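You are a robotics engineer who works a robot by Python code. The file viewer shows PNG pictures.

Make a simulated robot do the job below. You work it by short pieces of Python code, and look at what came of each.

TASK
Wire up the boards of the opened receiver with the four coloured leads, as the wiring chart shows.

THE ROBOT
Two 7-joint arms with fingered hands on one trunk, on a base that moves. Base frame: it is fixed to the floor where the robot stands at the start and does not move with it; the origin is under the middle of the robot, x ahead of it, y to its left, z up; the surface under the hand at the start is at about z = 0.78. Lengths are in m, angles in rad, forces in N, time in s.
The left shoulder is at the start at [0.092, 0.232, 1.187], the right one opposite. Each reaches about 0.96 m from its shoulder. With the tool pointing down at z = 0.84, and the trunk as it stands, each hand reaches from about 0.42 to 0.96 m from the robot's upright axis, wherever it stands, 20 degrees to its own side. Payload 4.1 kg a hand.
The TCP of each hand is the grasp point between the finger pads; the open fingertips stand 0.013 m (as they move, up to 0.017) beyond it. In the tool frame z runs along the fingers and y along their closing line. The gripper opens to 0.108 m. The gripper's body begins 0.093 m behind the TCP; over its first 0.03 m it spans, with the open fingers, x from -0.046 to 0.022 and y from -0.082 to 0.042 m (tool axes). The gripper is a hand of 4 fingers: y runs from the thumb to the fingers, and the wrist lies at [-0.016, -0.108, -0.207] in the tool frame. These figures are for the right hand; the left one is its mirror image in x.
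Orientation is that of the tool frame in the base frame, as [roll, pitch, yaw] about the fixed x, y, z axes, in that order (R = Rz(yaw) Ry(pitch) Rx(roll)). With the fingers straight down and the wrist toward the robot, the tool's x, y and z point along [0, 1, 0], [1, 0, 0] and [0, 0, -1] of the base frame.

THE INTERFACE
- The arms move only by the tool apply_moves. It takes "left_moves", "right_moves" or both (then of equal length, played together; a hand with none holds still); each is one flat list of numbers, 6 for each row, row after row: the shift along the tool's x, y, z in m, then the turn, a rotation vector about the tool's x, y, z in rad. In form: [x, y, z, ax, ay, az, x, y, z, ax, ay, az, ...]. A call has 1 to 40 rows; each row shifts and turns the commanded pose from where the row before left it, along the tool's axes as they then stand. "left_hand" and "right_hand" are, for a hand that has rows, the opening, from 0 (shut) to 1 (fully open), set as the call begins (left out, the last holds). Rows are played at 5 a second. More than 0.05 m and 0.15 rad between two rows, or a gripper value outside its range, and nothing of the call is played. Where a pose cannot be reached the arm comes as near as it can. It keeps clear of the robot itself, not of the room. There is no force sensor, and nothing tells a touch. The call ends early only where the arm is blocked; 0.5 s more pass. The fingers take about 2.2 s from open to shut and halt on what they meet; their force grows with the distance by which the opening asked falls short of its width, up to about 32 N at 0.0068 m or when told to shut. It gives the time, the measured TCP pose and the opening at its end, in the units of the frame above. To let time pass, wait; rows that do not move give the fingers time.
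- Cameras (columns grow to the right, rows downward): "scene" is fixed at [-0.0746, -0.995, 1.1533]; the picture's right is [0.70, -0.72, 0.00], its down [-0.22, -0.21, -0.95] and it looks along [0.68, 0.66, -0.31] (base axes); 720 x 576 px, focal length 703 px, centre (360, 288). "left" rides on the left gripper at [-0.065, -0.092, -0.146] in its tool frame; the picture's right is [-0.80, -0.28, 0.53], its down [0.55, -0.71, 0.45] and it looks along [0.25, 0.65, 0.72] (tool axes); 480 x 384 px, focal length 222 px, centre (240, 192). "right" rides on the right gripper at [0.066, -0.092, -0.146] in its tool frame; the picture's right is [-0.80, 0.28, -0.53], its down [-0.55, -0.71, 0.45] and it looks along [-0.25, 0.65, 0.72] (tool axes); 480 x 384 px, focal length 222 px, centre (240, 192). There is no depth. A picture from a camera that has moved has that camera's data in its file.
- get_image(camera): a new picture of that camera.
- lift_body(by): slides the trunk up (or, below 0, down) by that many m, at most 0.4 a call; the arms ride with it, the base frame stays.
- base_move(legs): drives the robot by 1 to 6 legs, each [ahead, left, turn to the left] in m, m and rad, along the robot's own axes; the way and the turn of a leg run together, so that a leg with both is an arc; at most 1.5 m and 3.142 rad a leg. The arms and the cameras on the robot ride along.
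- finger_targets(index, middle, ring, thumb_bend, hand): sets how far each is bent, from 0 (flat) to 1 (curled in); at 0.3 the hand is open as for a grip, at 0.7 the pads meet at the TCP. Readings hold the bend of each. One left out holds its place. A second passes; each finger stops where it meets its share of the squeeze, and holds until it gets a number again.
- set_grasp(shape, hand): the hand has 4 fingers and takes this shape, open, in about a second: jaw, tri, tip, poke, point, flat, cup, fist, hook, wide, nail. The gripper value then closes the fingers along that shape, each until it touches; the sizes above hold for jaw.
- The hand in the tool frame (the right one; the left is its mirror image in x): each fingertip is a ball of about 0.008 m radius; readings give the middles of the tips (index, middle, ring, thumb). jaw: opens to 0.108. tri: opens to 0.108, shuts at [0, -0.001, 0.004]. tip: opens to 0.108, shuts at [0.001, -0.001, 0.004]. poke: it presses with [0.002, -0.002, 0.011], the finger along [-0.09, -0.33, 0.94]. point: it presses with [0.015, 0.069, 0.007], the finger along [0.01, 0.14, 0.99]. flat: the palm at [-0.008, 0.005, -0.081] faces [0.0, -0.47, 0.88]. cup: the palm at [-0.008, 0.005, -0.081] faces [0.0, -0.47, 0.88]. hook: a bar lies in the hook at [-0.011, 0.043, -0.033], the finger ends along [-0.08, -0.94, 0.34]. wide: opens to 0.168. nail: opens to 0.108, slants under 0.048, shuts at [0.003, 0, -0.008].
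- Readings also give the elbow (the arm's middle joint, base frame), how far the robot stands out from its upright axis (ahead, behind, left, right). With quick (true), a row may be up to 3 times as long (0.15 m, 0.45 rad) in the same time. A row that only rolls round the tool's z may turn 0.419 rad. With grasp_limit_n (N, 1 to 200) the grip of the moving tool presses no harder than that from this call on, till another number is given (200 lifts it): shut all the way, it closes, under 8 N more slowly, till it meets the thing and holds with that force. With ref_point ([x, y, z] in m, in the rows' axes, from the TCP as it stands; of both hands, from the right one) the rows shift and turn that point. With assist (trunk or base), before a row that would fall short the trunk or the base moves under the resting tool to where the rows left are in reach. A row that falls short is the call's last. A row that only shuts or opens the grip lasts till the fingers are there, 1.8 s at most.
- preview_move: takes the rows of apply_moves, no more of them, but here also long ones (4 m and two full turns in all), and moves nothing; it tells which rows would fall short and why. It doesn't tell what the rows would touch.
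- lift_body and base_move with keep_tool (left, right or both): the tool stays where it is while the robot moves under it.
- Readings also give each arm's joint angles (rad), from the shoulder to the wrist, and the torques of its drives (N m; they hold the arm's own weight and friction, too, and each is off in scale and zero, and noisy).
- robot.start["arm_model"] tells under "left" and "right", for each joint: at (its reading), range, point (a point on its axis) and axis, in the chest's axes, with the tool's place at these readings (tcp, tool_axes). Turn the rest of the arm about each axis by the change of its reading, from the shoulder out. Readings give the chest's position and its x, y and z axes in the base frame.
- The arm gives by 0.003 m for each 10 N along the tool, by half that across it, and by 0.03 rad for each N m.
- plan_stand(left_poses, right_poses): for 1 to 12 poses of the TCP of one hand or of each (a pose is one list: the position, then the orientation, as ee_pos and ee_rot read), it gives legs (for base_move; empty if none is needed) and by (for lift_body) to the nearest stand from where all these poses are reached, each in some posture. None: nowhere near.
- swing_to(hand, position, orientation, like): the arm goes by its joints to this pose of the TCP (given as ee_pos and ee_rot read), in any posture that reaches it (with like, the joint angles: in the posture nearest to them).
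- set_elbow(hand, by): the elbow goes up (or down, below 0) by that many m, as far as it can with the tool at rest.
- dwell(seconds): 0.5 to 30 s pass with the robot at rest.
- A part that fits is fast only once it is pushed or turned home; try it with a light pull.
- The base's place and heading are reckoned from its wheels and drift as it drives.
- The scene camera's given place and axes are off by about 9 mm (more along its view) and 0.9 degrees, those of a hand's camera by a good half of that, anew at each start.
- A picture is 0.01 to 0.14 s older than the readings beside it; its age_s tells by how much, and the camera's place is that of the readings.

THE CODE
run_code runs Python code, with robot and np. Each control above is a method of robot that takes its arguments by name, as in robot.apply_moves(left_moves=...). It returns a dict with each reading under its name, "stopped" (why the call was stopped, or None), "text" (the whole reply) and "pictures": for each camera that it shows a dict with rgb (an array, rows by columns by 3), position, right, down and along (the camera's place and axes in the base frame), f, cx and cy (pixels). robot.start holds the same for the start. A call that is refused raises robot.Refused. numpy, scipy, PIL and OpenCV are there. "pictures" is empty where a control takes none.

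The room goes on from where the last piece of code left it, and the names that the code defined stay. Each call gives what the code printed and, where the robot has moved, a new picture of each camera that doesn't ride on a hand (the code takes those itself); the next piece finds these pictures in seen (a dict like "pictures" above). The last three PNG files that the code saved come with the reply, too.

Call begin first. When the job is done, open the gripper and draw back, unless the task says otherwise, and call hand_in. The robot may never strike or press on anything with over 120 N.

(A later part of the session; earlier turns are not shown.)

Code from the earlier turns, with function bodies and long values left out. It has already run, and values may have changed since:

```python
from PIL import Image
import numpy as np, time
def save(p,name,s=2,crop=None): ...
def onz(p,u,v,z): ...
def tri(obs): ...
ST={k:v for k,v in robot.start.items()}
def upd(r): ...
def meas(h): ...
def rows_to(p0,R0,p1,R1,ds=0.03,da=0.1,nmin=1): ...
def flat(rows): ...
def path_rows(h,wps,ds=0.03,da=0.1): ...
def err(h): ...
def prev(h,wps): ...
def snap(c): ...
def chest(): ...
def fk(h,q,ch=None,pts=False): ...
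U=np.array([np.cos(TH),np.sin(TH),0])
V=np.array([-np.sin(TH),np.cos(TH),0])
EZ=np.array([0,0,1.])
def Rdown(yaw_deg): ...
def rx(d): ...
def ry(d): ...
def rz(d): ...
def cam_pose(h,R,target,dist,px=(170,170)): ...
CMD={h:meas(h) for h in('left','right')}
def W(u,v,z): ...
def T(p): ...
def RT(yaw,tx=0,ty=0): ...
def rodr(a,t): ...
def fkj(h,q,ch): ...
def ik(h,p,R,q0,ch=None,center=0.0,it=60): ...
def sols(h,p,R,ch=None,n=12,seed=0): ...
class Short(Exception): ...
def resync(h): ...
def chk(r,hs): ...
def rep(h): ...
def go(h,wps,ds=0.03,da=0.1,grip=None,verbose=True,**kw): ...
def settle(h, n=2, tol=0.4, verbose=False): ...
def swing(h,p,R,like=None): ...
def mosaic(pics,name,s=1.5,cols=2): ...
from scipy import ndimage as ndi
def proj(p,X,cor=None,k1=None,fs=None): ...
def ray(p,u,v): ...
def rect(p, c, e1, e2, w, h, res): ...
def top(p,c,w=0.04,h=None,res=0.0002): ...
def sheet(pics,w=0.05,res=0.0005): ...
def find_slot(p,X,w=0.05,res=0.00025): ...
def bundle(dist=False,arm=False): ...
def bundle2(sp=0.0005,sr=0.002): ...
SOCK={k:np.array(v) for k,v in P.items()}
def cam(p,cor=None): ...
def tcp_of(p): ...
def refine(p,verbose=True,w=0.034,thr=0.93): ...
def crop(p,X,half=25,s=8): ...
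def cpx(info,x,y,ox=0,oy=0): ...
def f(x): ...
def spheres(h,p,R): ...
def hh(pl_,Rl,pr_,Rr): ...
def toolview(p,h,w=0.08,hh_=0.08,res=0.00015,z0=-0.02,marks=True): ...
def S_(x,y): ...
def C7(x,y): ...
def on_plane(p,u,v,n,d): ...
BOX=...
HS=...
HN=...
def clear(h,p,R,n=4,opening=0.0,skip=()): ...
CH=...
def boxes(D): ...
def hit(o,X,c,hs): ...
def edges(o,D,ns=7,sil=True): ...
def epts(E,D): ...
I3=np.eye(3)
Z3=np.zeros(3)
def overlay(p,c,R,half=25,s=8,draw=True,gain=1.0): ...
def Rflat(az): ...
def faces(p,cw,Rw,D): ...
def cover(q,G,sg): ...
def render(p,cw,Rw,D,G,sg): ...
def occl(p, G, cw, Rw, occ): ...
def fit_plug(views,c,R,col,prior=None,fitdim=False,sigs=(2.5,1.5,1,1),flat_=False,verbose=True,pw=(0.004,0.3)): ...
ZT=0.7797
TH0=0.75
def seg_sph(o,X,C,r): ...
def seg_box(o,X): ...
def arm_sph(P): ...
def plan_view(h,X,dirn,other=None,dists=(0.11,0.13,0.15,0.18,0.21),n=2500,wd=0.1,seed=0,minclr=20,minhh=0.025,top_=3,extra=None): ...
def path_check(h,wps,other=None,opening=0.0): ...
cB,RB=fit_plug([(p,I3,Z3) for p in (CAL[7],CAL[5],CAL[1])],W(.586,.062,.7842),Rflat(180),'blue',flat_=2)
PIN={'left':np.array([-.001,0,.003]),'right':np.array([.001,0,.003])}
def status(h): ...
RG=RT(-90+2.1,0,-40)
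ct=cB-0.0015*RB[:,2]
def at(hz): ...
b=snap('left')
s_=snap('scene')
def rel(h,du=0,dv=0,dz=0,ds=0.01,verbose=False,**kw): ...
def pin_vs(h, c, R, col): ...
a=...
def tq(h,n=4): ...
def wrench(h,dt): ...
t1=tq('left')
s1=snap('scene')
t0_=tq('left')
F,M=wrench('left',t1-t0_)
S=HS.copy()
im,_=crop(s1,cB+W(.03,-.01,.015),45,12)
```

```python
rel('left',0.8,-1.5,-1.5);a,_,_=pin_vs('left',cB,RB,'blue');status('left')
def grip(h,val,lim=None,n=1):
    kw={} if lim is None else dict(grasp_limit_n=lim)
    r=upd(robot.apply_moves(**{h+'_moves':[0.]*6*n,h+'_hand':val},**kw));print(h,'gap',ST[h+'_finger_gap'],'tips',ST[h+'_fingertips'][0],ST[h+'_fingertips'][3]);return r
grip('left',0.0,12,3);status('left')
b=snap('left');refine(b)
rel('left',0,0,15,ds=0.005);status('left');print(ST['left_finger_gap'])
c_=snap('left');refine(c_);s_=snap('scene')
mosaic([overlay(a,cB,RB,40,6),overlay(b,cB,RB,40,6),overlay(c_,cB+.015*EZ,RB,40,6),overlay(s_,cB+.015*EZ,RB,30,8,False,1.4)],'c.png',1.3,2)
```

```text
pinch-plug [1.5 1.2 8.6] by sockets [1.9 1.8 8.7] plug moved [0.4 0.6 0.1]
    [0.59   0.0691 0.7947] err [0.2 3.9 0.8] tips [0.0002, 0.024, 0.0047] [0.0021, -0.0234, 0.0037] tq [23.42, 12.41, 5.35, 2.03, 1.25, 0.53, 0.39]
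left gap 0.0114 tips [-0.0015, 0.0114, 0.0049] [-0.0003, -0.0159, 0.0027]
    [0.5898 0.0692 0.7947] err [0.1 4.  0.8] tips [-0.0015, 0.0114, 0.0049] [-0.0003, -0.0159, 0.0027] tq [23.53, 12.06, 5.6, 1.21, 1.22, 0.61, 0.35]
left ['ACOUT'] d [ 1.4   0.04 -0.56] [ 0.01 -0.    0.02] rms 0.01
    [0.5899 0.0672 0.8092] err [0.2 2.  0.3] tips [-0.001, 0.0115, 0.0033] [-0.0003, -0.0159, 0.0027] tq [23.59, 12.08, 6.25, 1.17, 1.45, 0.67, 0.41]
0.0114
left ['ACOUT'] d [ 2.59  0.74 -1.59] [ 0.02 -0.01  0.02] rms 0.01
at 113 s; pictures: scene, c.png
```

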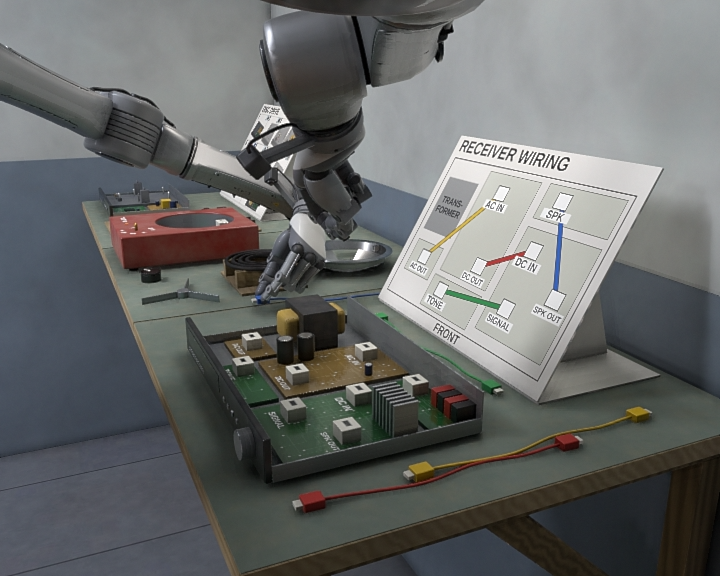

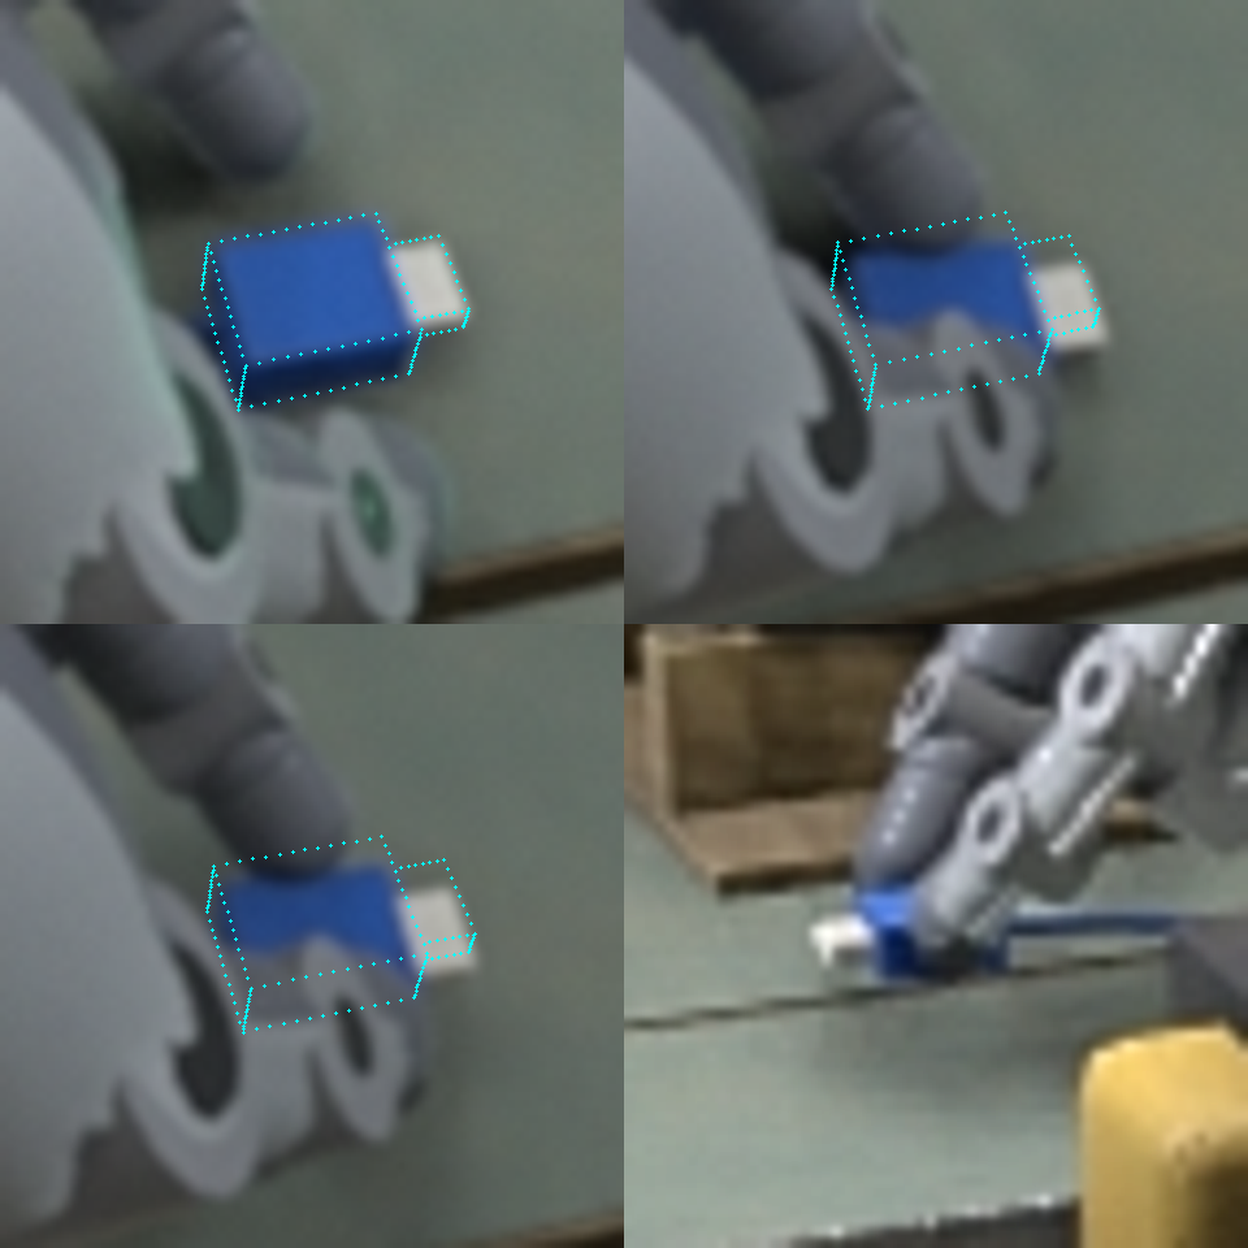

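```python
go('right',[(W(.58,-.36,.97),RT(90,0,-25))])
go('left',[(W(.50,.065,.83),RG)],ds=0.015)
a=snap('right');s1=snap('scene')
go('left',[(W(.54,.055,.93),RT(-90,0,-20))],ds=0.015,da=0.06)
b=snap('right');c_=snap('left');s2=snap('scene')
mosaic([a,b,c_],'c.png',1.5)
```

```text
right uvz [ 0.5806 -0.3609  0.969 ] err [ 0.6 -0.9 -1. ] deg [ 0.02 -0.04  0.43] gap 0.0 q [ 1.19  1.28 -1.32  2.   -1.53  0.58  2.35]
left uvz [0.5005 0.0673 0.8324] err [0.5 2.3 2.4] deg [-0.03 -0.01  0.44] gap 0.0109 q [ 0.74  0.97 -1.04  1.2  -1.    1.58  2.02]
left uvz [0.5427 0.056  0.9302] err [2.7 1.  0.2] deg [-0.09  0.11  0.2 ] gap 0.0109 q [ 0.82  1.1  -0.9   1.46 -1.07  1.46  2.06]
at 118 s; pictures: scene, c.png
```

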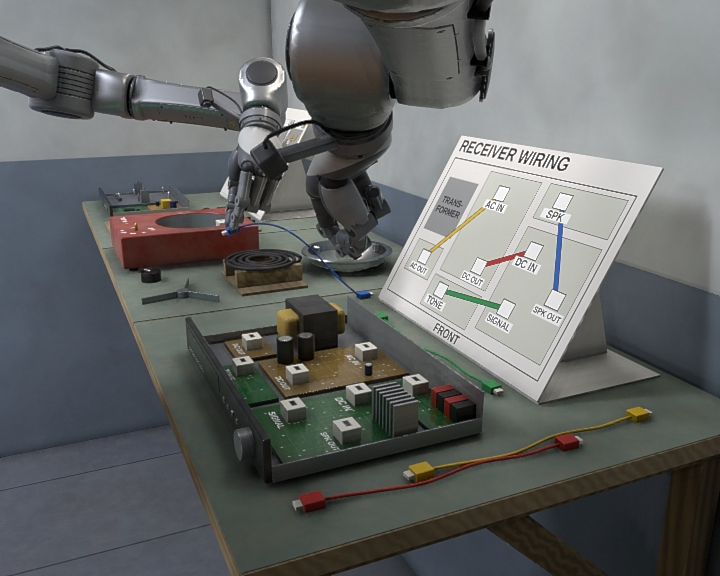

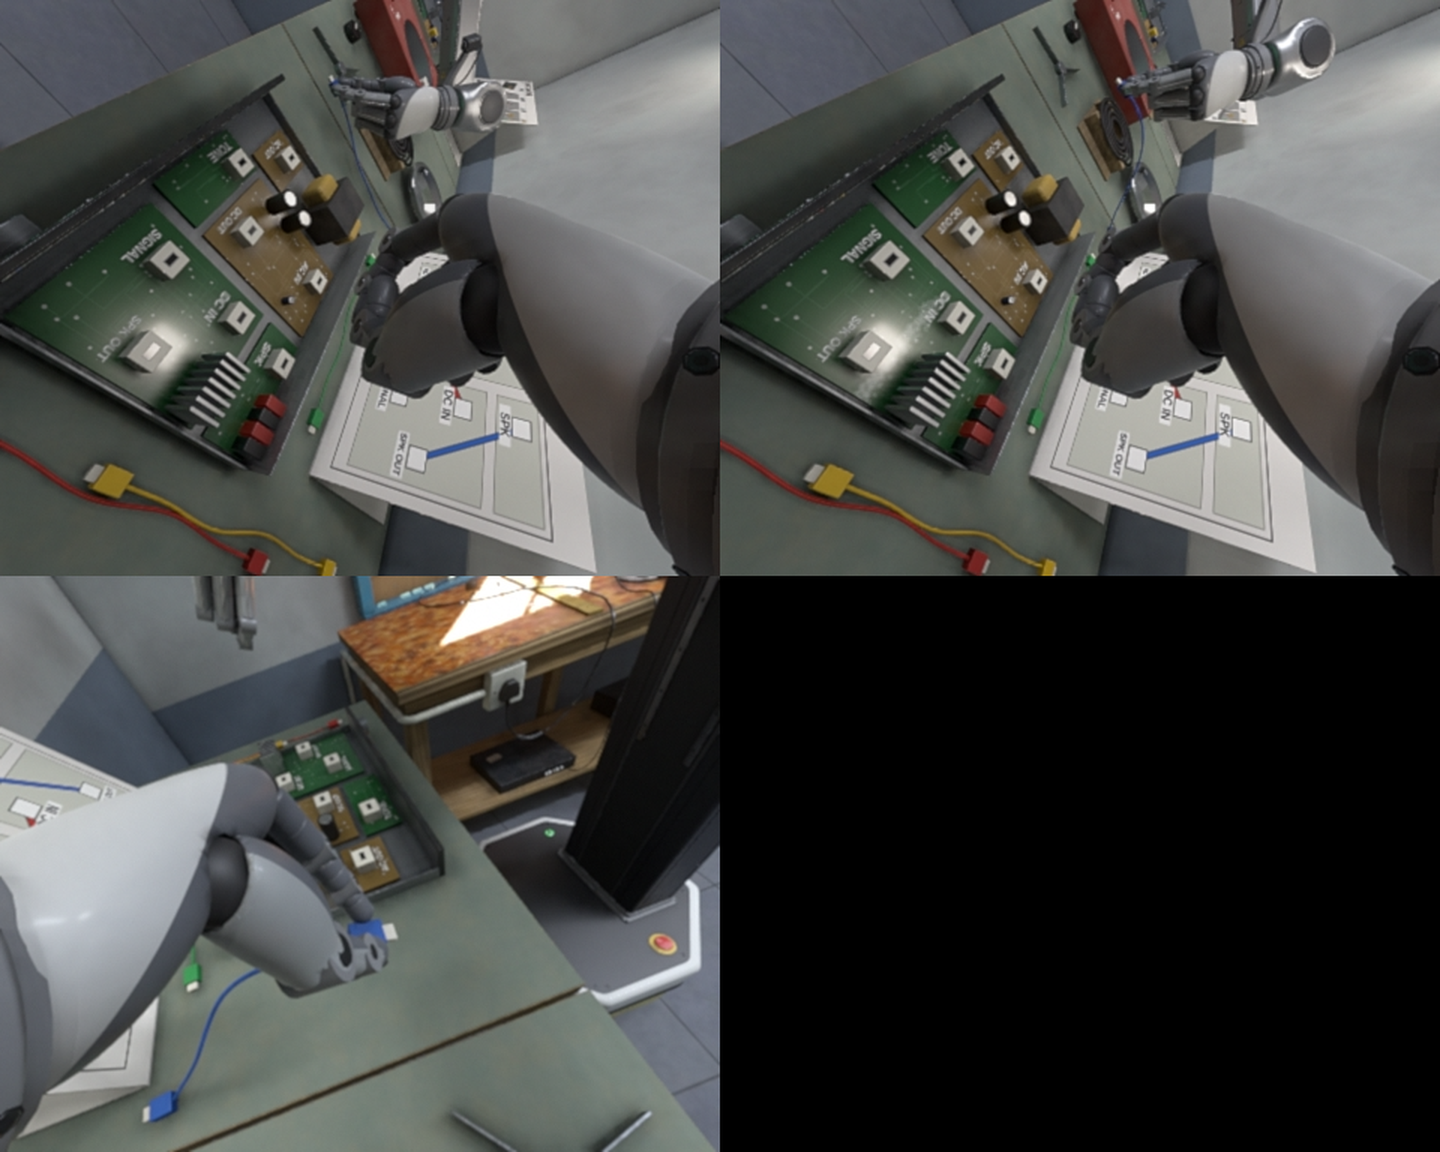

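```python
wp=[(W(.58,.05,1.02),RT(-90,0,-30)),(W(.59,.03,1.13),RT(-90,0,-40))]
path_check('left',wp)
go('left',wp,ds=0.012,da=0.05)
go('right',[(W(.60,-.40,.95),RT(90,0,-40))])
wp=[(W(.59,-.17,1.13),RT(-90,0,-40))];path_check('left',wp)
go('left',wp,ds=0.012,da=0.05)
upd(robot.dwell(seconds=2))
b=snap('right');c_=snap('left');s2=snap('scene')
mosaic([b,c_],'c.png',1.6)
```

```text
left clear (120.5, 'stove', 'thIP') hands (0.297, 'ixPIP', 'rMCP') joint margin 0.07 [ 1.2  0.9 -1.   1.1 -0.8  1.9  2.4]
left uvz [0.5911 0.0316 1.1314] err [1.1 1.6 1.4] deg [-0.16 -0.07  0.3 ] gap 0.0 q [ 1.23  0.96 -1.    1.08 -0.8   1.91  2.35]
right uvz [ 0.6025 -0.3981  0.9483] err [ 2.5  1.9 -1.7] deg [-0.03  0.06  0.4 ] gap 0.0 q [ 1.06  1.35 -1.29  2.05 -1.87  0.38  2.4 ]
left clear (243.3, 'chart', 'wrist') hands (0.165, 'ixPIP', 'rMCP') joint margin 0.12 [ 1.3  0.6 -1.   1.1 -0.8  1.7  2.6]
left uvz [ 0.5923 -0.1691  1.1291] err [ 2.3  0.9 -0.9] deg [-0.07 -0.07  0.34] gap 0.0 q [ 1.35  0.66 -1.06  1.11 -0.81  1.65  2.57]
at 131 s; pictures: scene, c.png
```

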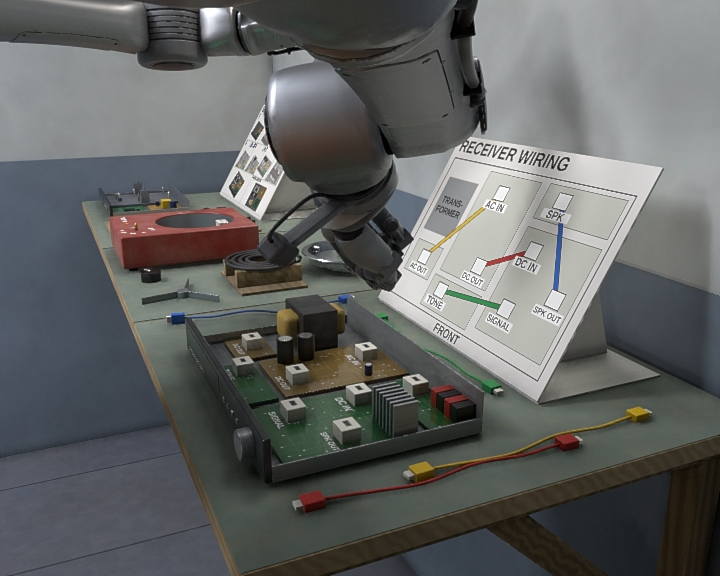

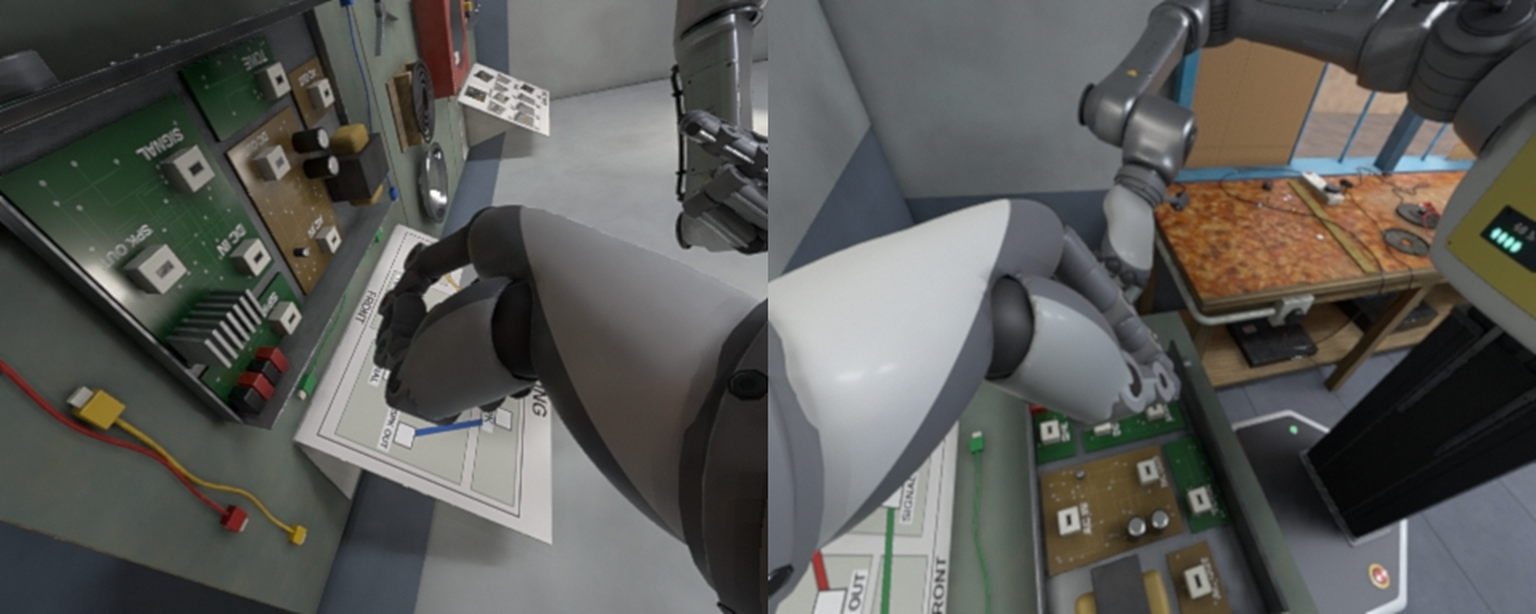

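```python
upd(robot.set_grasp(shape='nail',hand='left'))
wp=[(W(.60,.0,1.0),RT(-90,10,-10)),(W(.62,.04,.90),RT(-90,20,0))];path_check('left',wp)
go('left',wp,grip=0.26)
a=snap('left');refine(a);s_=snap('scene');print(ST['left_fingertips'],ST['left_finger_gap'])
save(a,'l.png',2)
Image.fromarray(top(a,W(.60,.05,.789),0.3,0.44,0.0005)[0]).save('c.png')
```

```text
left clear (80.6, 'trafo', 'ixPIP') hands (0.171, 'ixPIP', 'rMCP') joint margin 0.36 [ 1.1  1.  -1.1  1.5 -1.5  1.3  2.1]
left uvz [0.6171 0.0389 0.9011] err [-2.9 -1.1  1.1] deg [-0.08 -0.23  0.06] gap 0.0284 q [ 1.05  1.04 -1.12  1.5  -1.47  1.26  2.16]
left ['ACOUT', 'TONE', 'DCOUT', 'ACIN', 'DCIN', 'SIG', 'SPKOUT', 'SPK'] d [ 0.95 -1.23 -0.02] [-0.01 -0.07 -0.01] rms 0.03
[[-0.0007, 0.0224, -0.0083], [0.0106, -0.0035, -0.0505], [0.0274, -0.0068, -0.0604], [-0.0002, -0.0215, -0.0088]] 0.0284
at 135 s; pictures: scene, l.png, c.png
```

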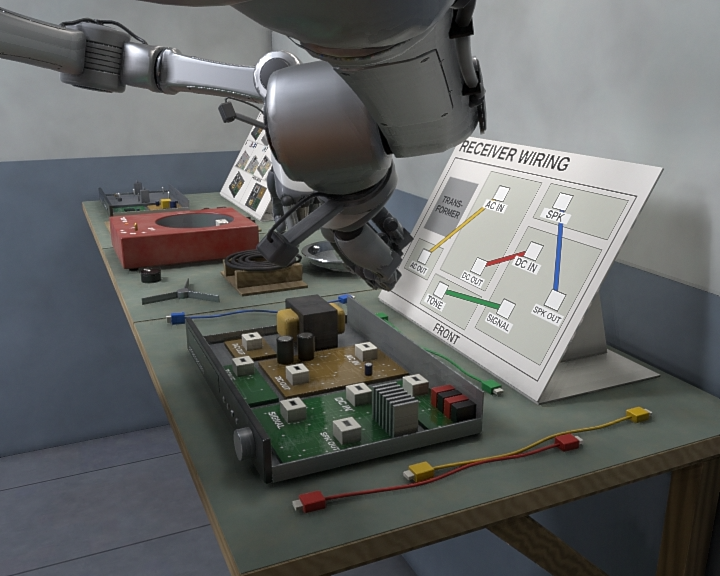

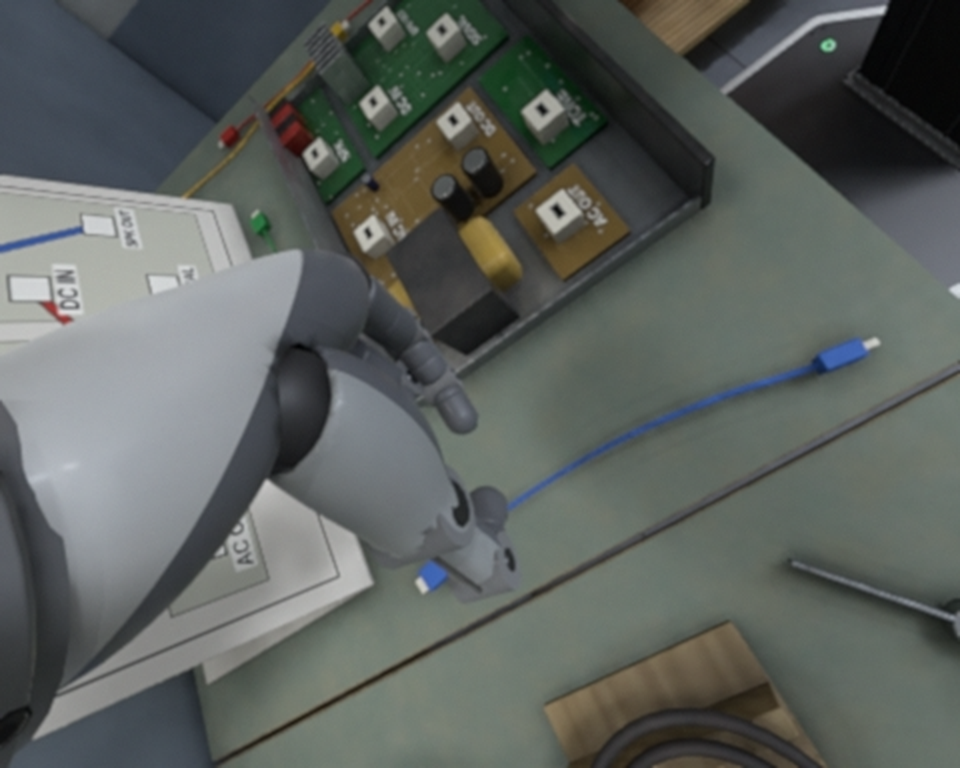

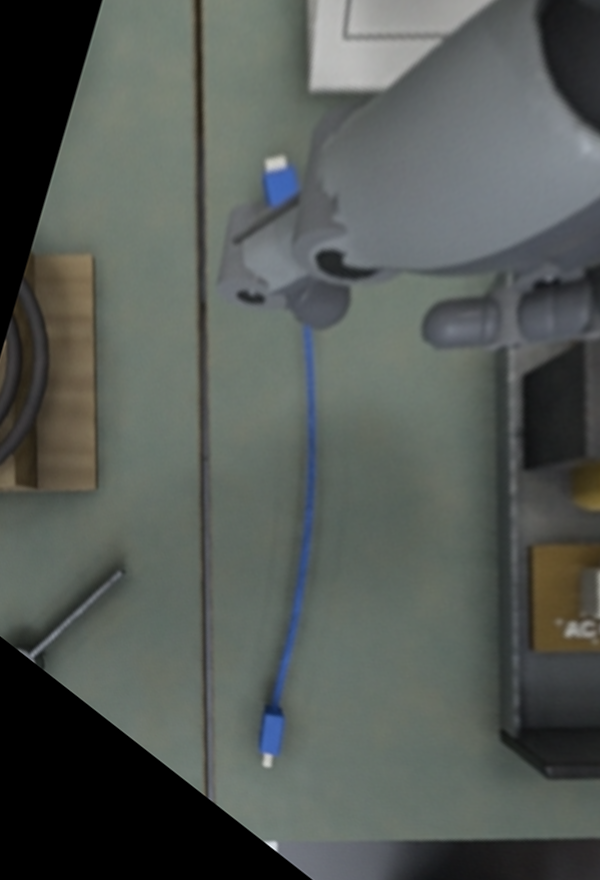

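```python
def Rside(az):
    a=np.cos(np.radians(az))*U+np.sin(np.radians(az))*V;return np.array([EZ,np.cross(a,EZ),a]).T
side=lambda c,R:np.array([R[2,1]/0.003,R[2,2]/0.01,(c[2]-ZT-0.0079)/0.0002])
cA,RA=fit_plug([(a,I3,Z3),(s_,I3,Z3)],W(.453,.064,.7876),Rside(174),'blue',prior=side);print(T(cA),T(RA.T))
azA=np.degrees(np.arctan2(RA[:,2]@V,RA[:,2]@U));print(azA)
i1=[overlay(a,cA,RA,25,8),overlay(s_,cA,RA,25,8)]
upd(robot.set_grasp(shape='tip',hand='left'))
RG=RT(azA-270,0,-10);print(T(RG.T))
ct=cA.copy();ct[2]=ZT
wp=[(at(0.05),RG),(at(0.022),RG)];path_check('left',wp)
go('left',wp,grip=0.25,ds=0.02)
b=snap('left');refine(b);p,Rt=tcp_of(b);print('pinch-plug',T(p+Rt@PIN['left']-cA)*1000,ST['left_finger_gap'])
mosaic(i1+[overlay(b,cA,RA,50,4)],'c.png',1.2,3)
```

```text
px [584, 393] cost/px 0.235
[0.4547 0.0643 0.7872] [[-0.0113 -0.002   0.9999]
 [ 0.1476  0.989   0.0036]
 [-0.989   0.1476 -0.0109]]
171.51114672187725
[[ 0.974  -0.1454 -0.1736]
 [-0.1476 -0.989   0.    ]
 [-0.1717  0.0256 -0.9848]]
left clear (12.4, 'table', 'ixT') hands (0.304, 'ixMCP', 'ixPIP') joint margin 0.75 [ 0.6  1.2 -1.   1.7 -1.2  1.1  1.8]
left uvz [0.4571 0.0649 0.8037] err [ 0.9  0.8 -0.8] deg [-0.21 -0.06  0.16] gap 0.0278 q [ 0.59  1.19 -1.04  1.67 -1.18  1.12  1.75]
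left no sockets
pinch-plug [ 1.6763 -0.1152 13.7946] 0.0278
at 139 s; pictures: scene, c.png
```

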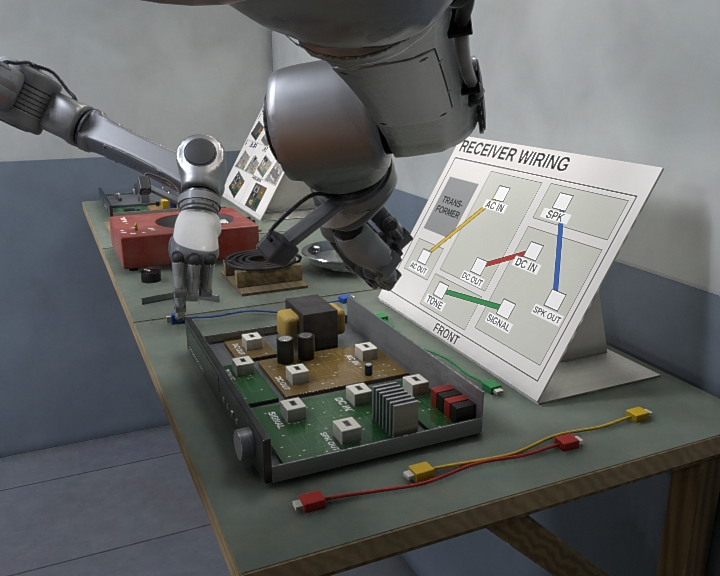

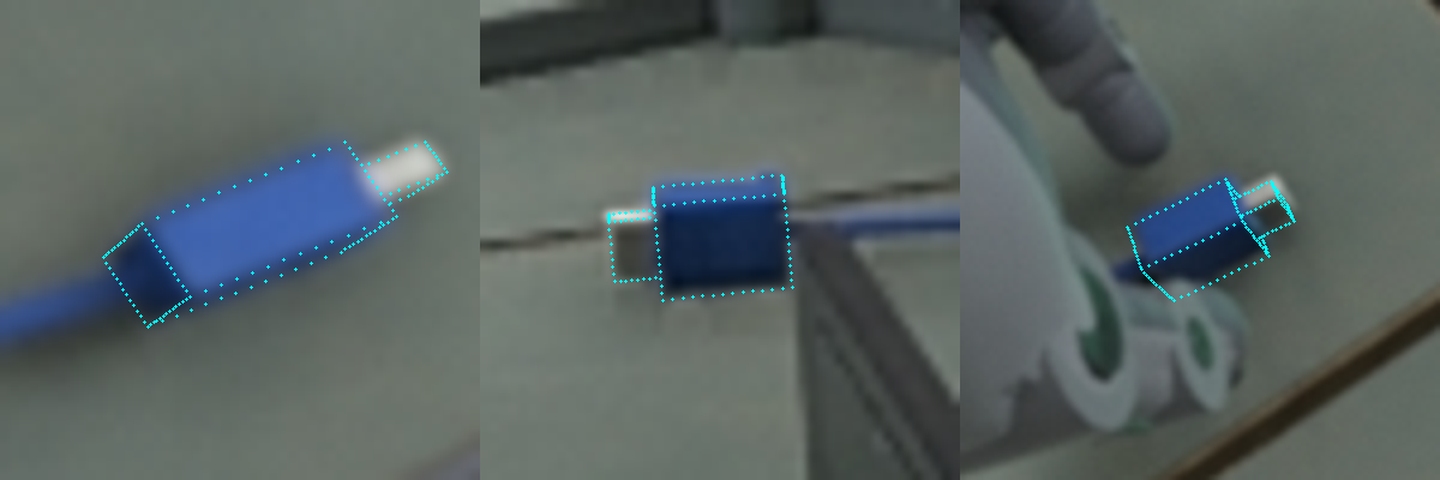

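```python
def force(h,dt):
    p,R,J,P=fkj(h,np.array(ST[h+'_joint angles']),chest());J=J.copy();J[3:]/=0.3
    w=1/np.array([.9,.6,.4,.4,.12,.12,.08])
    x=np.linalg.lstsq(np.vstack([-J.T*w[:,None],np.diag([1/5,1/5,1/30]+[1/.15]*3)]),np.r_[dt*w,np.zeros(6)],rcond=None)[0]
    return T(x[:3])
def touchdown(h,first,step=1.2,n=6,thr=3.5):
    rel(h,0,0,-first,ds=0.004);t0=tq(h,2)
    for i in range(n):
        rel(h,0,0,-step);F=force(h,np.array(ST[h+'_joint torques'])-t0);print('  z %.4f'%meas(h)[0][2],'F',F.round(1))
        if F[2]>thr: return F[2]
    return None
rel('left',-0.7,0,0)
F=touchdown('left',7.5)
if F: rel('left',0,0,F*0.3)
grip('left',0.0,20,3)
rel('left',0,0,20,ds=0.006);print(ST['left_finger_gap'],ST['left_fingertips'])
b=snap('left');s_=snap('scene')
mosaic([overlay(b,cA+.02*EZ,RA,40,6,False),overlay(s_,cA+.02*EZ,RA,30,8,False,1.4)],'c.png',1.3)
```

```text
z 0.7955 F [-0.6 -0.4 -0.4]
  z 0.7932 F [0.  0.4 0.7]
  z 0.7929 F [0.2 0.3 2. ]
  z 0.7927 F [-0.6  1.5  5.7]
left gap 0.0072 tips [-0.0018, 0.0088, 0.0041] [-0.0001, -0.0114, 0.0017]
0.0072 [[-0.0018, 0.0088, 0.0041], [0.0091, -0.0023, -0.0637], [0.0274, -0.0036, -0.0707], [-0.0001, -0.0114, 0.0017]]
at 148 s; pictures: scene, c.png
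```

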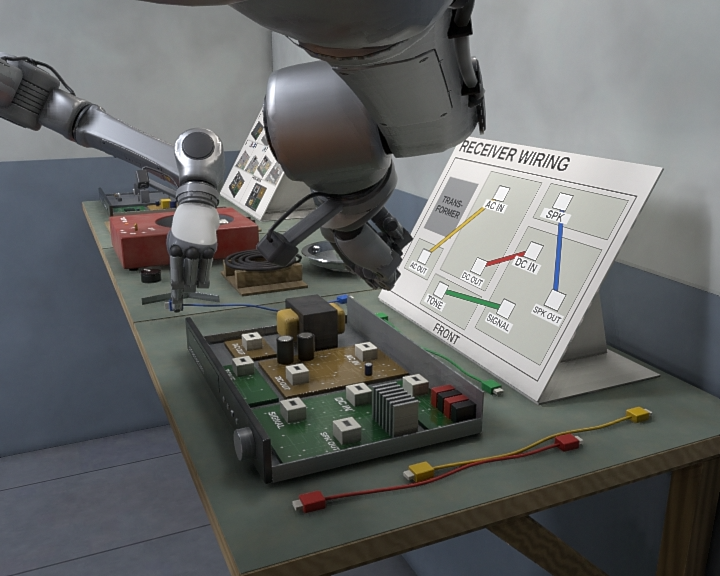

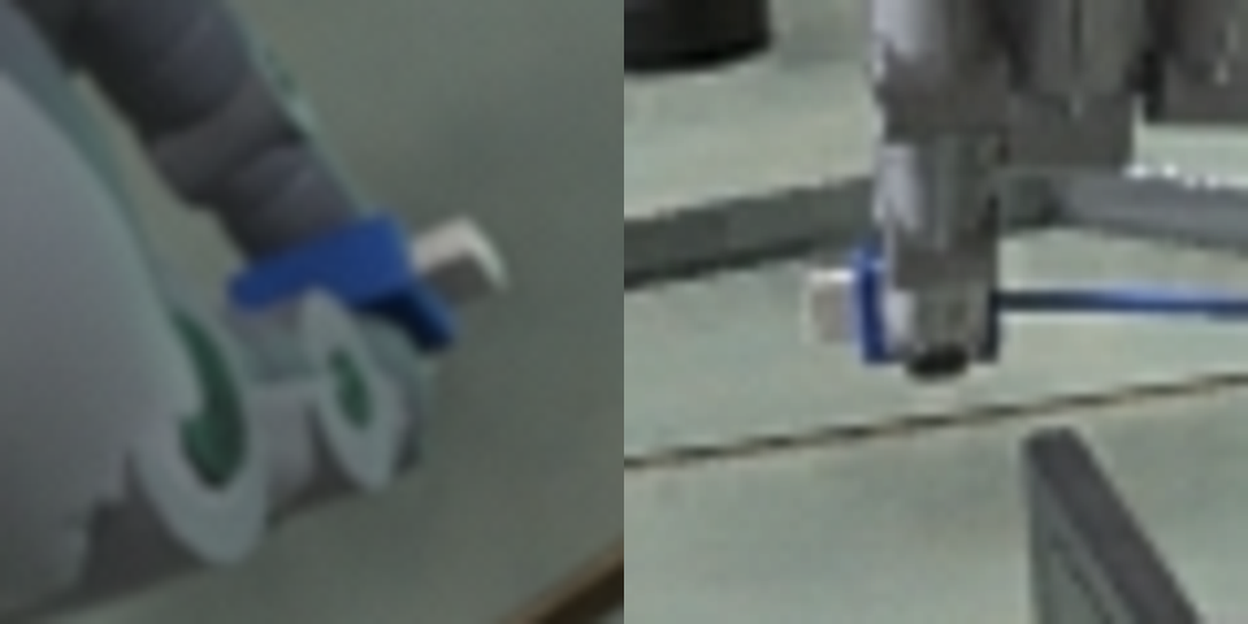

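```python
def carry(h,wps,mingap=0.004,**kw):
    for w in wps:
        go(h,[w],**kw)
        if ST[h+'_finger_gap']<mingap: print('LOST');raise Short()
carry('left',[(W(.52,.06,.92),RT(-92,0,-15)),(W(.58,.05,1.02),RT(-90,0,-25)),(W(.60,.03,1.12),RT(-90,0,-30))],ds=0.012,da=0.05)
carry('left',[(W(.60,-.16,1.13),RT(-90,0,-30))],ds=0.012,da=0.05)
upd(robot.dwell(seconds=2))
b=snap('right');c_=snap('left');s2=snap('scene')
mosaic([b,c_],'c.png',1.6)
```

```text
left uvz [0.5215 0.0622 0.9205] err [1.5 2.2 0.5] deg [ 0.02 -0.5   0.39] gap 0.0069 q [ 0.81  1.21 -1.    1.59 -1.04  1.3   1.97]
left uvz [0.5817 0.0525 1.0208] err [1.7 2.5 0.8] deg [ 0.03 -0.19  0.16] gap 0.0069 q [ 1.07  1.09 -1.04  1.3  -0.92  1.6   2.1 ]
left uvz [0.5988 0.0301 1.1216] err [-1.2  0.1  1.6] deg [-0.03 -0.09  0.19] gap 0.0069 q [ 1.26  1.03 -1.05  1.17 -0.83  1.77  2.24]
left uvz [ 0.6021 -0.1612  1.1292] err [ 2.1 -1.2 -0.8] deg [ 0.08 -0.09  0.18] gap 0.0069 q [ 1.39  0.74 -1.1   1.2  -0.85  1.55  2.49]
at 162 s; pictures: scene, c.png
```

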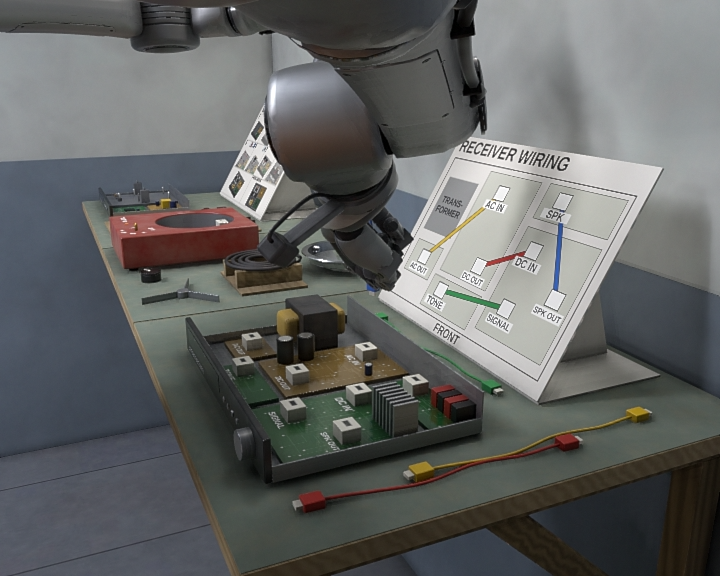

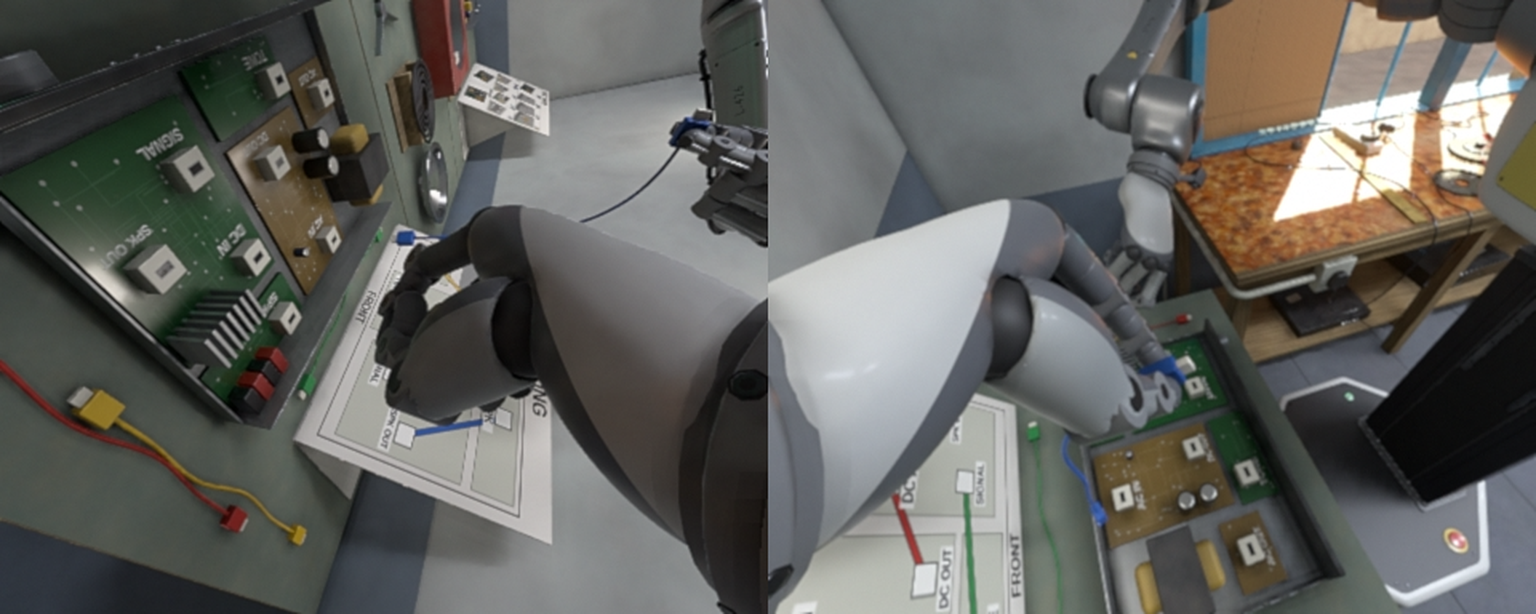

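```python
refine(b);refine(c_)
X,r=tri([(b,406/1.6,238/1.6),(c_,(1098-768)/1.6,514/1.6)]);print(T(X),r)
def Rhang(yaw,axis=None):
    # width axis at azimuth yaw (table frame), blade along axis
    a=-EZ if axis is None else np.array(axis)/np.linalg.norm(axis);w=np.cos(np.radians(yaw))*U+np.sin(np.radians(yaw))*V;w=w-a*(a@w);w/=np.linalg.norm(w)
    return np.array([w,np.cross(a,w),a]).T
upd(robot.set_grasp(shape='tip',hand='right'))
RR=RT(90,0,-50);pR=X-0.045*RR[:,2]+0.01*EZ-0.02*V
wp=[(pR-0.06*V,RR),(pR,RR)];path_check('right',wp,opening=0.04)
go('right',wp,grip=0.42,ds=0.02)
upd(robot.dwell(seconds=1))
b=snap('right');c_=snap('left');s2=snap('scene');refine(b);refine(c_)
mosaic([crop(b,X,40,6)[0],crop(c_,X,30,8)[0],crop(s2,X,30,8)[0]],'c.png',1,3);save(b,'r.png',1.5)
```

```text
right ['ACOUT', 'TONE', 'DCOUT', 'ACIN', 'DCIN', 'SIG', 'SPKOUT', 'SPK'] d [-0.57 -0.9   0.05] [-0.01 -0.06 -0.04] rms 0.04
left ['ACOUT', 'TONE', 'DCOUT', 'ACIN', 'SIG'] d [ 0.23  0.12 -0.74] [ 0.05 -0.04  0.02] rms 0.04
[ 0.6729 -0.1656  0.8824] [array([0.1, 0.4]), array([0.4, 0.1])]
right clear (67.9, 'trafo', 'ixT') hands (0.085, 'ixT', 'palm2') joint margin 0.16 [ 1.   0.7 -1.1  2.  -2.6  0.8  2.8]
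right uvz [ 0.6377 -0.184   0.9217] err [-0.7  1.6  0.4] deg [ 0.02  0.1  -0.01] gap 0.0436 q [ 0.8   0.62 -0.85  1.96 -2.58  0.93  2.6 ]
right ['ACOUT', 'ACIN'] d [ 0.34 -1.63 -1.04] [ 0.    0.02 -0.03] rms 0.01
left ['ACOUT', 'TONE'] d [ 0.19  0.67 -0.54] [ 0.03 -0.02 -0.01] rms 0.02
at 168 s; pictures: scene, c.png, r.png
```

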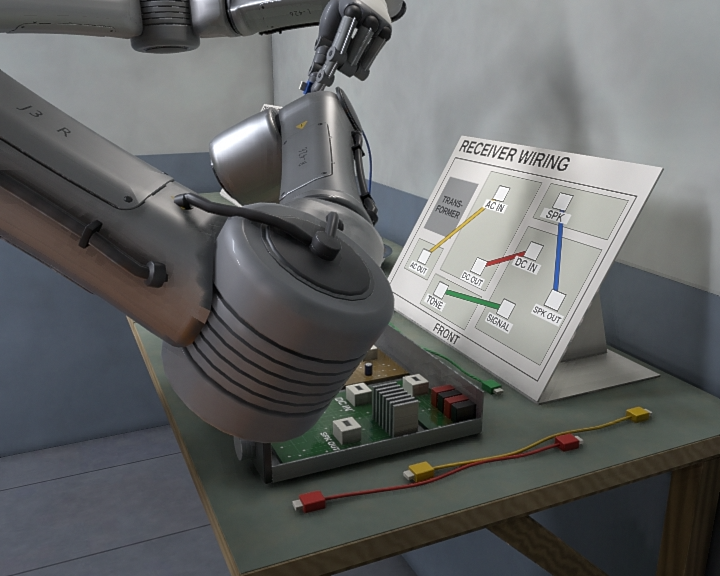

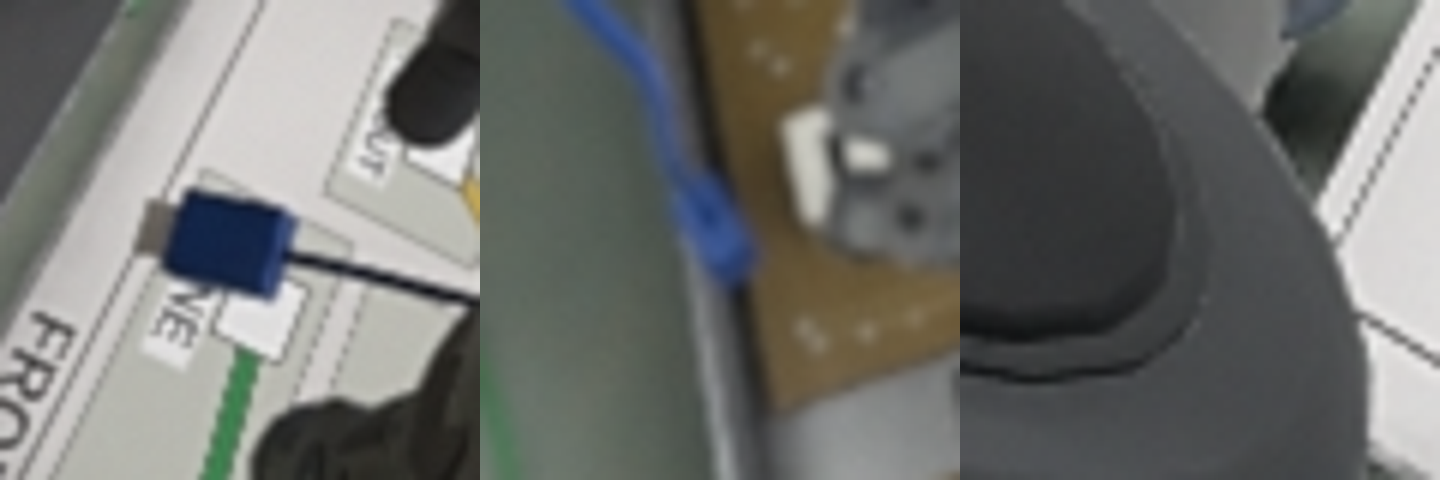

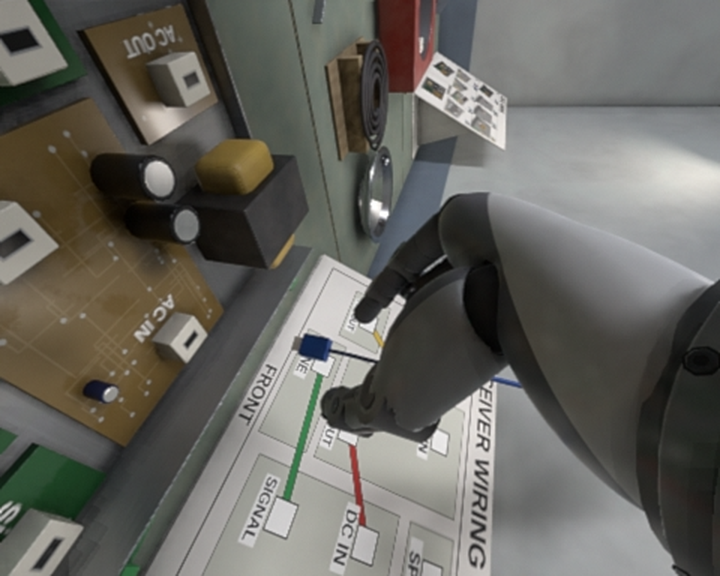

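```python
print(T(np.array(ST['right_elbow'])),ST['chest position'])
cp,cR=chest()
def ins_pose(h,k,phi=50,up=0.012):
    R=RT((90 if h=='right' else -90)+TH0,0,-phi if h=='right' else phi);return SOCK[k]+up*EZ-R@PIN[h],R
for k in SOCK:
    for h in('left','right'):
        print(k,h,clear(h,*ins_pose(h,k),3,0.004,skip=('s'+k,)))
for h,k in(('right','SPKOUT'),('left','SPK'),('right','SPK'),('left','ACOUT')):
    for dz in(0,0.12):
        s=sols(h,*ins_pose(h,k),(cp+dz*EZ,cR),8)
        print(h,k,dz,[(round(m,2),q.round(1).tolist(),T(P[3]).round(2).tolist()) for m,q,P in s[:3]])
```

```text
[ 0.4024 -0.6126  1.0181] [-0.0448, -0.2139, 1.2171]
ACOUT left [(14.2, 'panel', 'ixP'), (18.4, 'floor', 'thT'), (18.9, 'floor', 'ixT')]
ACOUT right [(13.7, 'panel', 'ixP'), (18.4, 'floor', 'thT'), (18.9, 'floor', 'ixT')]
TONE left [(-2.9, 'panel', 'ixPIP'), (5.9, 'panel', 'thIP'), (18.4, 'floor', 'thT')]
TONE right [(-3.2, 'panel', 'ixPIP'), (6.7, 'panel', 'thIP'), (18.4, 'floor', 'thT')]
DCOUT left [(5.9, 'caps', 'thIP'), (18.0, 'caps', 'thT'), (18.4, 'floor', 'thT')]
DCOUT right [(10.8, 'caps', 'ixDIP'), (17.0, 'caps', 'ixPIP'), (18.4, 'floor', 'thT')]
ACIN left [(1.0, 'trafo', 'thP'), (6.8, 'trafo', 'thIP'), (18.4, 'floor', 'thT')]
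ACIN right [(-0.6, 'trafo', 'ixPIP'), (1.9, 'trafo', 'ixP'), (16.1, 'wind', 'ixPIP')]
DCIN left [(0.5, 'sink', 'ixDIP'), (10.1, 'sink', 'ixT'), (18.4, 'floor', 'thT')]
DCIN right [(-1.5, 'sink', 'thIP'), (6.3, 'sink', 'thT'), (18.4, 'floor', 'thT')]
SIG left [(11.3, 'panel', 'ixP'), (12.1, 'panel', 'ixPIP'), (18.3, 'floor', 'thT')]
SIG right [(11.1, 'panel', 'ixPIP'), (11.3, 'panel', 'ixP'), (18.3, 'floor', 'thT')]
SPKOUT left [(12.4, 'wallR', 'ixT'), (16.5, 'wallR', 'ixDIP'), (18.4, 'floor', 'thT')]
SPKOUT right [(11.2, 'wallR', 'thT'), (18.4, 'floor', 'thT'), (18.9, 'floor', 'ixT')]
SPK left [(4.3, 'sink', 'ixPIP'), (6.4, 'term', 'ixT'), (8.1, 'term', 'ixDIP')]
SPK right [(3.8, 'term', 'thT'), (10.2, 'rear', 'thT'), (11.0, 'rear', 'ixT')]
right SPKOUT 0 [(np.float64(0.48), [0.0, 0.7, -0.3, 2.0, -2.2, 0.7, 1.7], [0.15, -0.69, 0.92]), (np.float64(0.39), [0.6, 1.2, -1.4, 2.1, -0.5, -0.4, 0.5], [0.28, -0.77, 1.09])]
right SPKOUT 0.12 [(np.float64(0.81), [0.0, 0.7, -0.6, 1.7, -2.0, 0.4, 1.4], [0.14, -0.69, 1.03]), (np.float64(0.79), [0.4, 1.0, -1.3, 1.7, -1.1, -0.2, 0.9], [0.25, -0.74, 1.13]), (np.float64(0.73), [0.2, 0.9, -1.1, 1.8, -0.6, -0.2, 0.2], [0.21, -0.73, 1.09])]
left SPK 0 [(np.float64(0.81), [0.8, 0.4, -1.4, 1.7, -0.0, -0.7, 0.0], [0.4, 0.12, 0.98]), (np.float64(0.16), [0.5, 0.2, -0.6, 1.6, -2.7, 0.8, 2.1], [0.33, 0.07, 0.9])]
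left SPK 0.12 [(np.float64(0.69), [0.7, 0.3, -1.4, 1.3, -0.3, -0.5, 0.1], [0.35, 0.08, 1.04]), (np.float64(0.27), [0.4, 0.1, -0.5, 1.3, -2.6, 0.5, 1.7], [0.26, 0.02, 0.99])]
right SPK 0 [(np.float64(0.68), [0.9, 0.9, -1.6, 1.8, -0.4, -0.4, 0.5], [0.38, -0.7, 1.09]), (np.float64(0.65), [0.4, 0.6, -0.5, 1.7, -2.2, 0.7, 1.8], [0.28, -0.65, 0.94]), (np.float64(0.62), [0.7, 0.9, -1.4, 1.9, -0.1, -0.4, 0.1], [0.35, -0.7, 1.04])]
right SPK 0.12 [(np.float64(1.06), [0.7, 0.8, -1.4, 1.5, -0.9, -0.2, 0.8], [0.34, -0.66, 1.11]), (np.float64(0.96), [0.5, 0.7, -1.2, 1.6, -0.3, -0.2, 0.1], [0.3, -0.66, 1.08]), (np.float64(0.89), [0.4, 0.6, -0.7, 1.4, -2.0, 0.4, 1.5], [0.27, -0.63, 1.04])]
left ACOUT 0 [(np.float64(0.4), [-0.0, 0.5, -0.3, 2.1, -2.4, 0.9, 1.7], [0.12, 0.2, 0.87]), (np.float64(0.32), [0.6, 1.0, -1.5, 2.2, -0.5, -0.7, 0.4], [0.29, 0.32, 1.05])]
left ACOUT 0.12 [(np.float64(0.67), [0.3, 0.8, -1.3, 1.8, -0.6, -0.4, 0.2], [0.21, 0.28, 1.07]), (np.float64(0.64), [-0.1, 0.5, -0.4, 1.8, -2.2, 0.6, 1.4], [0.1, 0.19, 0.99])]
at 168 s; pictures: none, as the robot has not moved
```

```python
r=upd(robot.lift_body(by=0.11,keep_tool='both'));rep('left');rep('right');print(T(np.array(ST['right_elbow'])),T(np.array(ST['left_elbow'])),ST['chest position'])
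upd(robot.dwell(seconds=2))
b=snap('right');c_=snap('left');refine(b);refine(c_)
def blob(p,X,col,half=30):
    u,v=proj(p,X);x0,y0=max(0,int(u)-half),max(0,int(v)-half);im=p['rgb'][y0:y0+2*half,x0:x0+2*half].astype(float)
    F=im@CH[col]/(im.max(2)+25);m=F>{'blue':.25,'red':.3,'yellow':.35,'green':.25}[col]
    D=ndi.distance_transform_edt(m);m2=D>=max(1.5,0.6*D.max());lab,n=ndi.label(m2);k=lab.ravel()[D.argmax()]
    y,x=ndi.center_of_mass(lab==k);return x0+x+.5,y0+y+.5
X,r=tri([(b,*blob(b,X,'blue')),(c_,*blob(c_,X,'blue'))]);print(T(X),r)
cP,RP=fit_plug([(b,I3,Z3),(c_,I3,Z3)],X,Rhang(90),'blue');print(T(cP),T(RP.T))
mosaic([overlay(b,cP,RP,25,10),overlay(c_,cP,RP,25,10)],'c.png',1)
```

```text
left uvz [ 0.6004 -0.1591  1.129 ] err [ 0.4  0.9 -1. ] deg [ 0.08 -0.09  0.18] gap 0.0069 q [ 1.24  0.7  -1.13  1.2  -0.94  1.46  2.39]
right uvz [ 0.6385 -0.1851  0.9201] err [ 0.1  0.5 -1.2] deg [ 0.02  0.1  -0.01] gap 0.0436 q [ 0.66  0.57 -0.94  1.8  -2.72  0.72  2.56]
[ 0.3699 -0.6081  1.0821] [0.4684 0.1747 1.2748] [-0.0433, -0.2139, 1.3256]
right ['ACOUT', 'ACIN'] d [ 0.97 -0.4   0.53] [-0.01 -0.02  0.01] rms 0.00
left ['ACOUT', 'TONE'] d [ 0.08  0.6  -0.75] [ 0.03 -0.01 -0.02] rms 0.03
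[ 0.6727 -0.1672  0.8814] [array([0. , 0.7]), array([0.4, 0.3])]
px [626, 226] cost/px 0.407
[ 0.6734 -0.1661  0.8807] [[-0.4677  0.8837  0.0163]
 [ 0.8791  0.4632  0.1126]
 [ 0.092   0.067  -0.9935]]
at 172 s; pictures: scene, c.png
```

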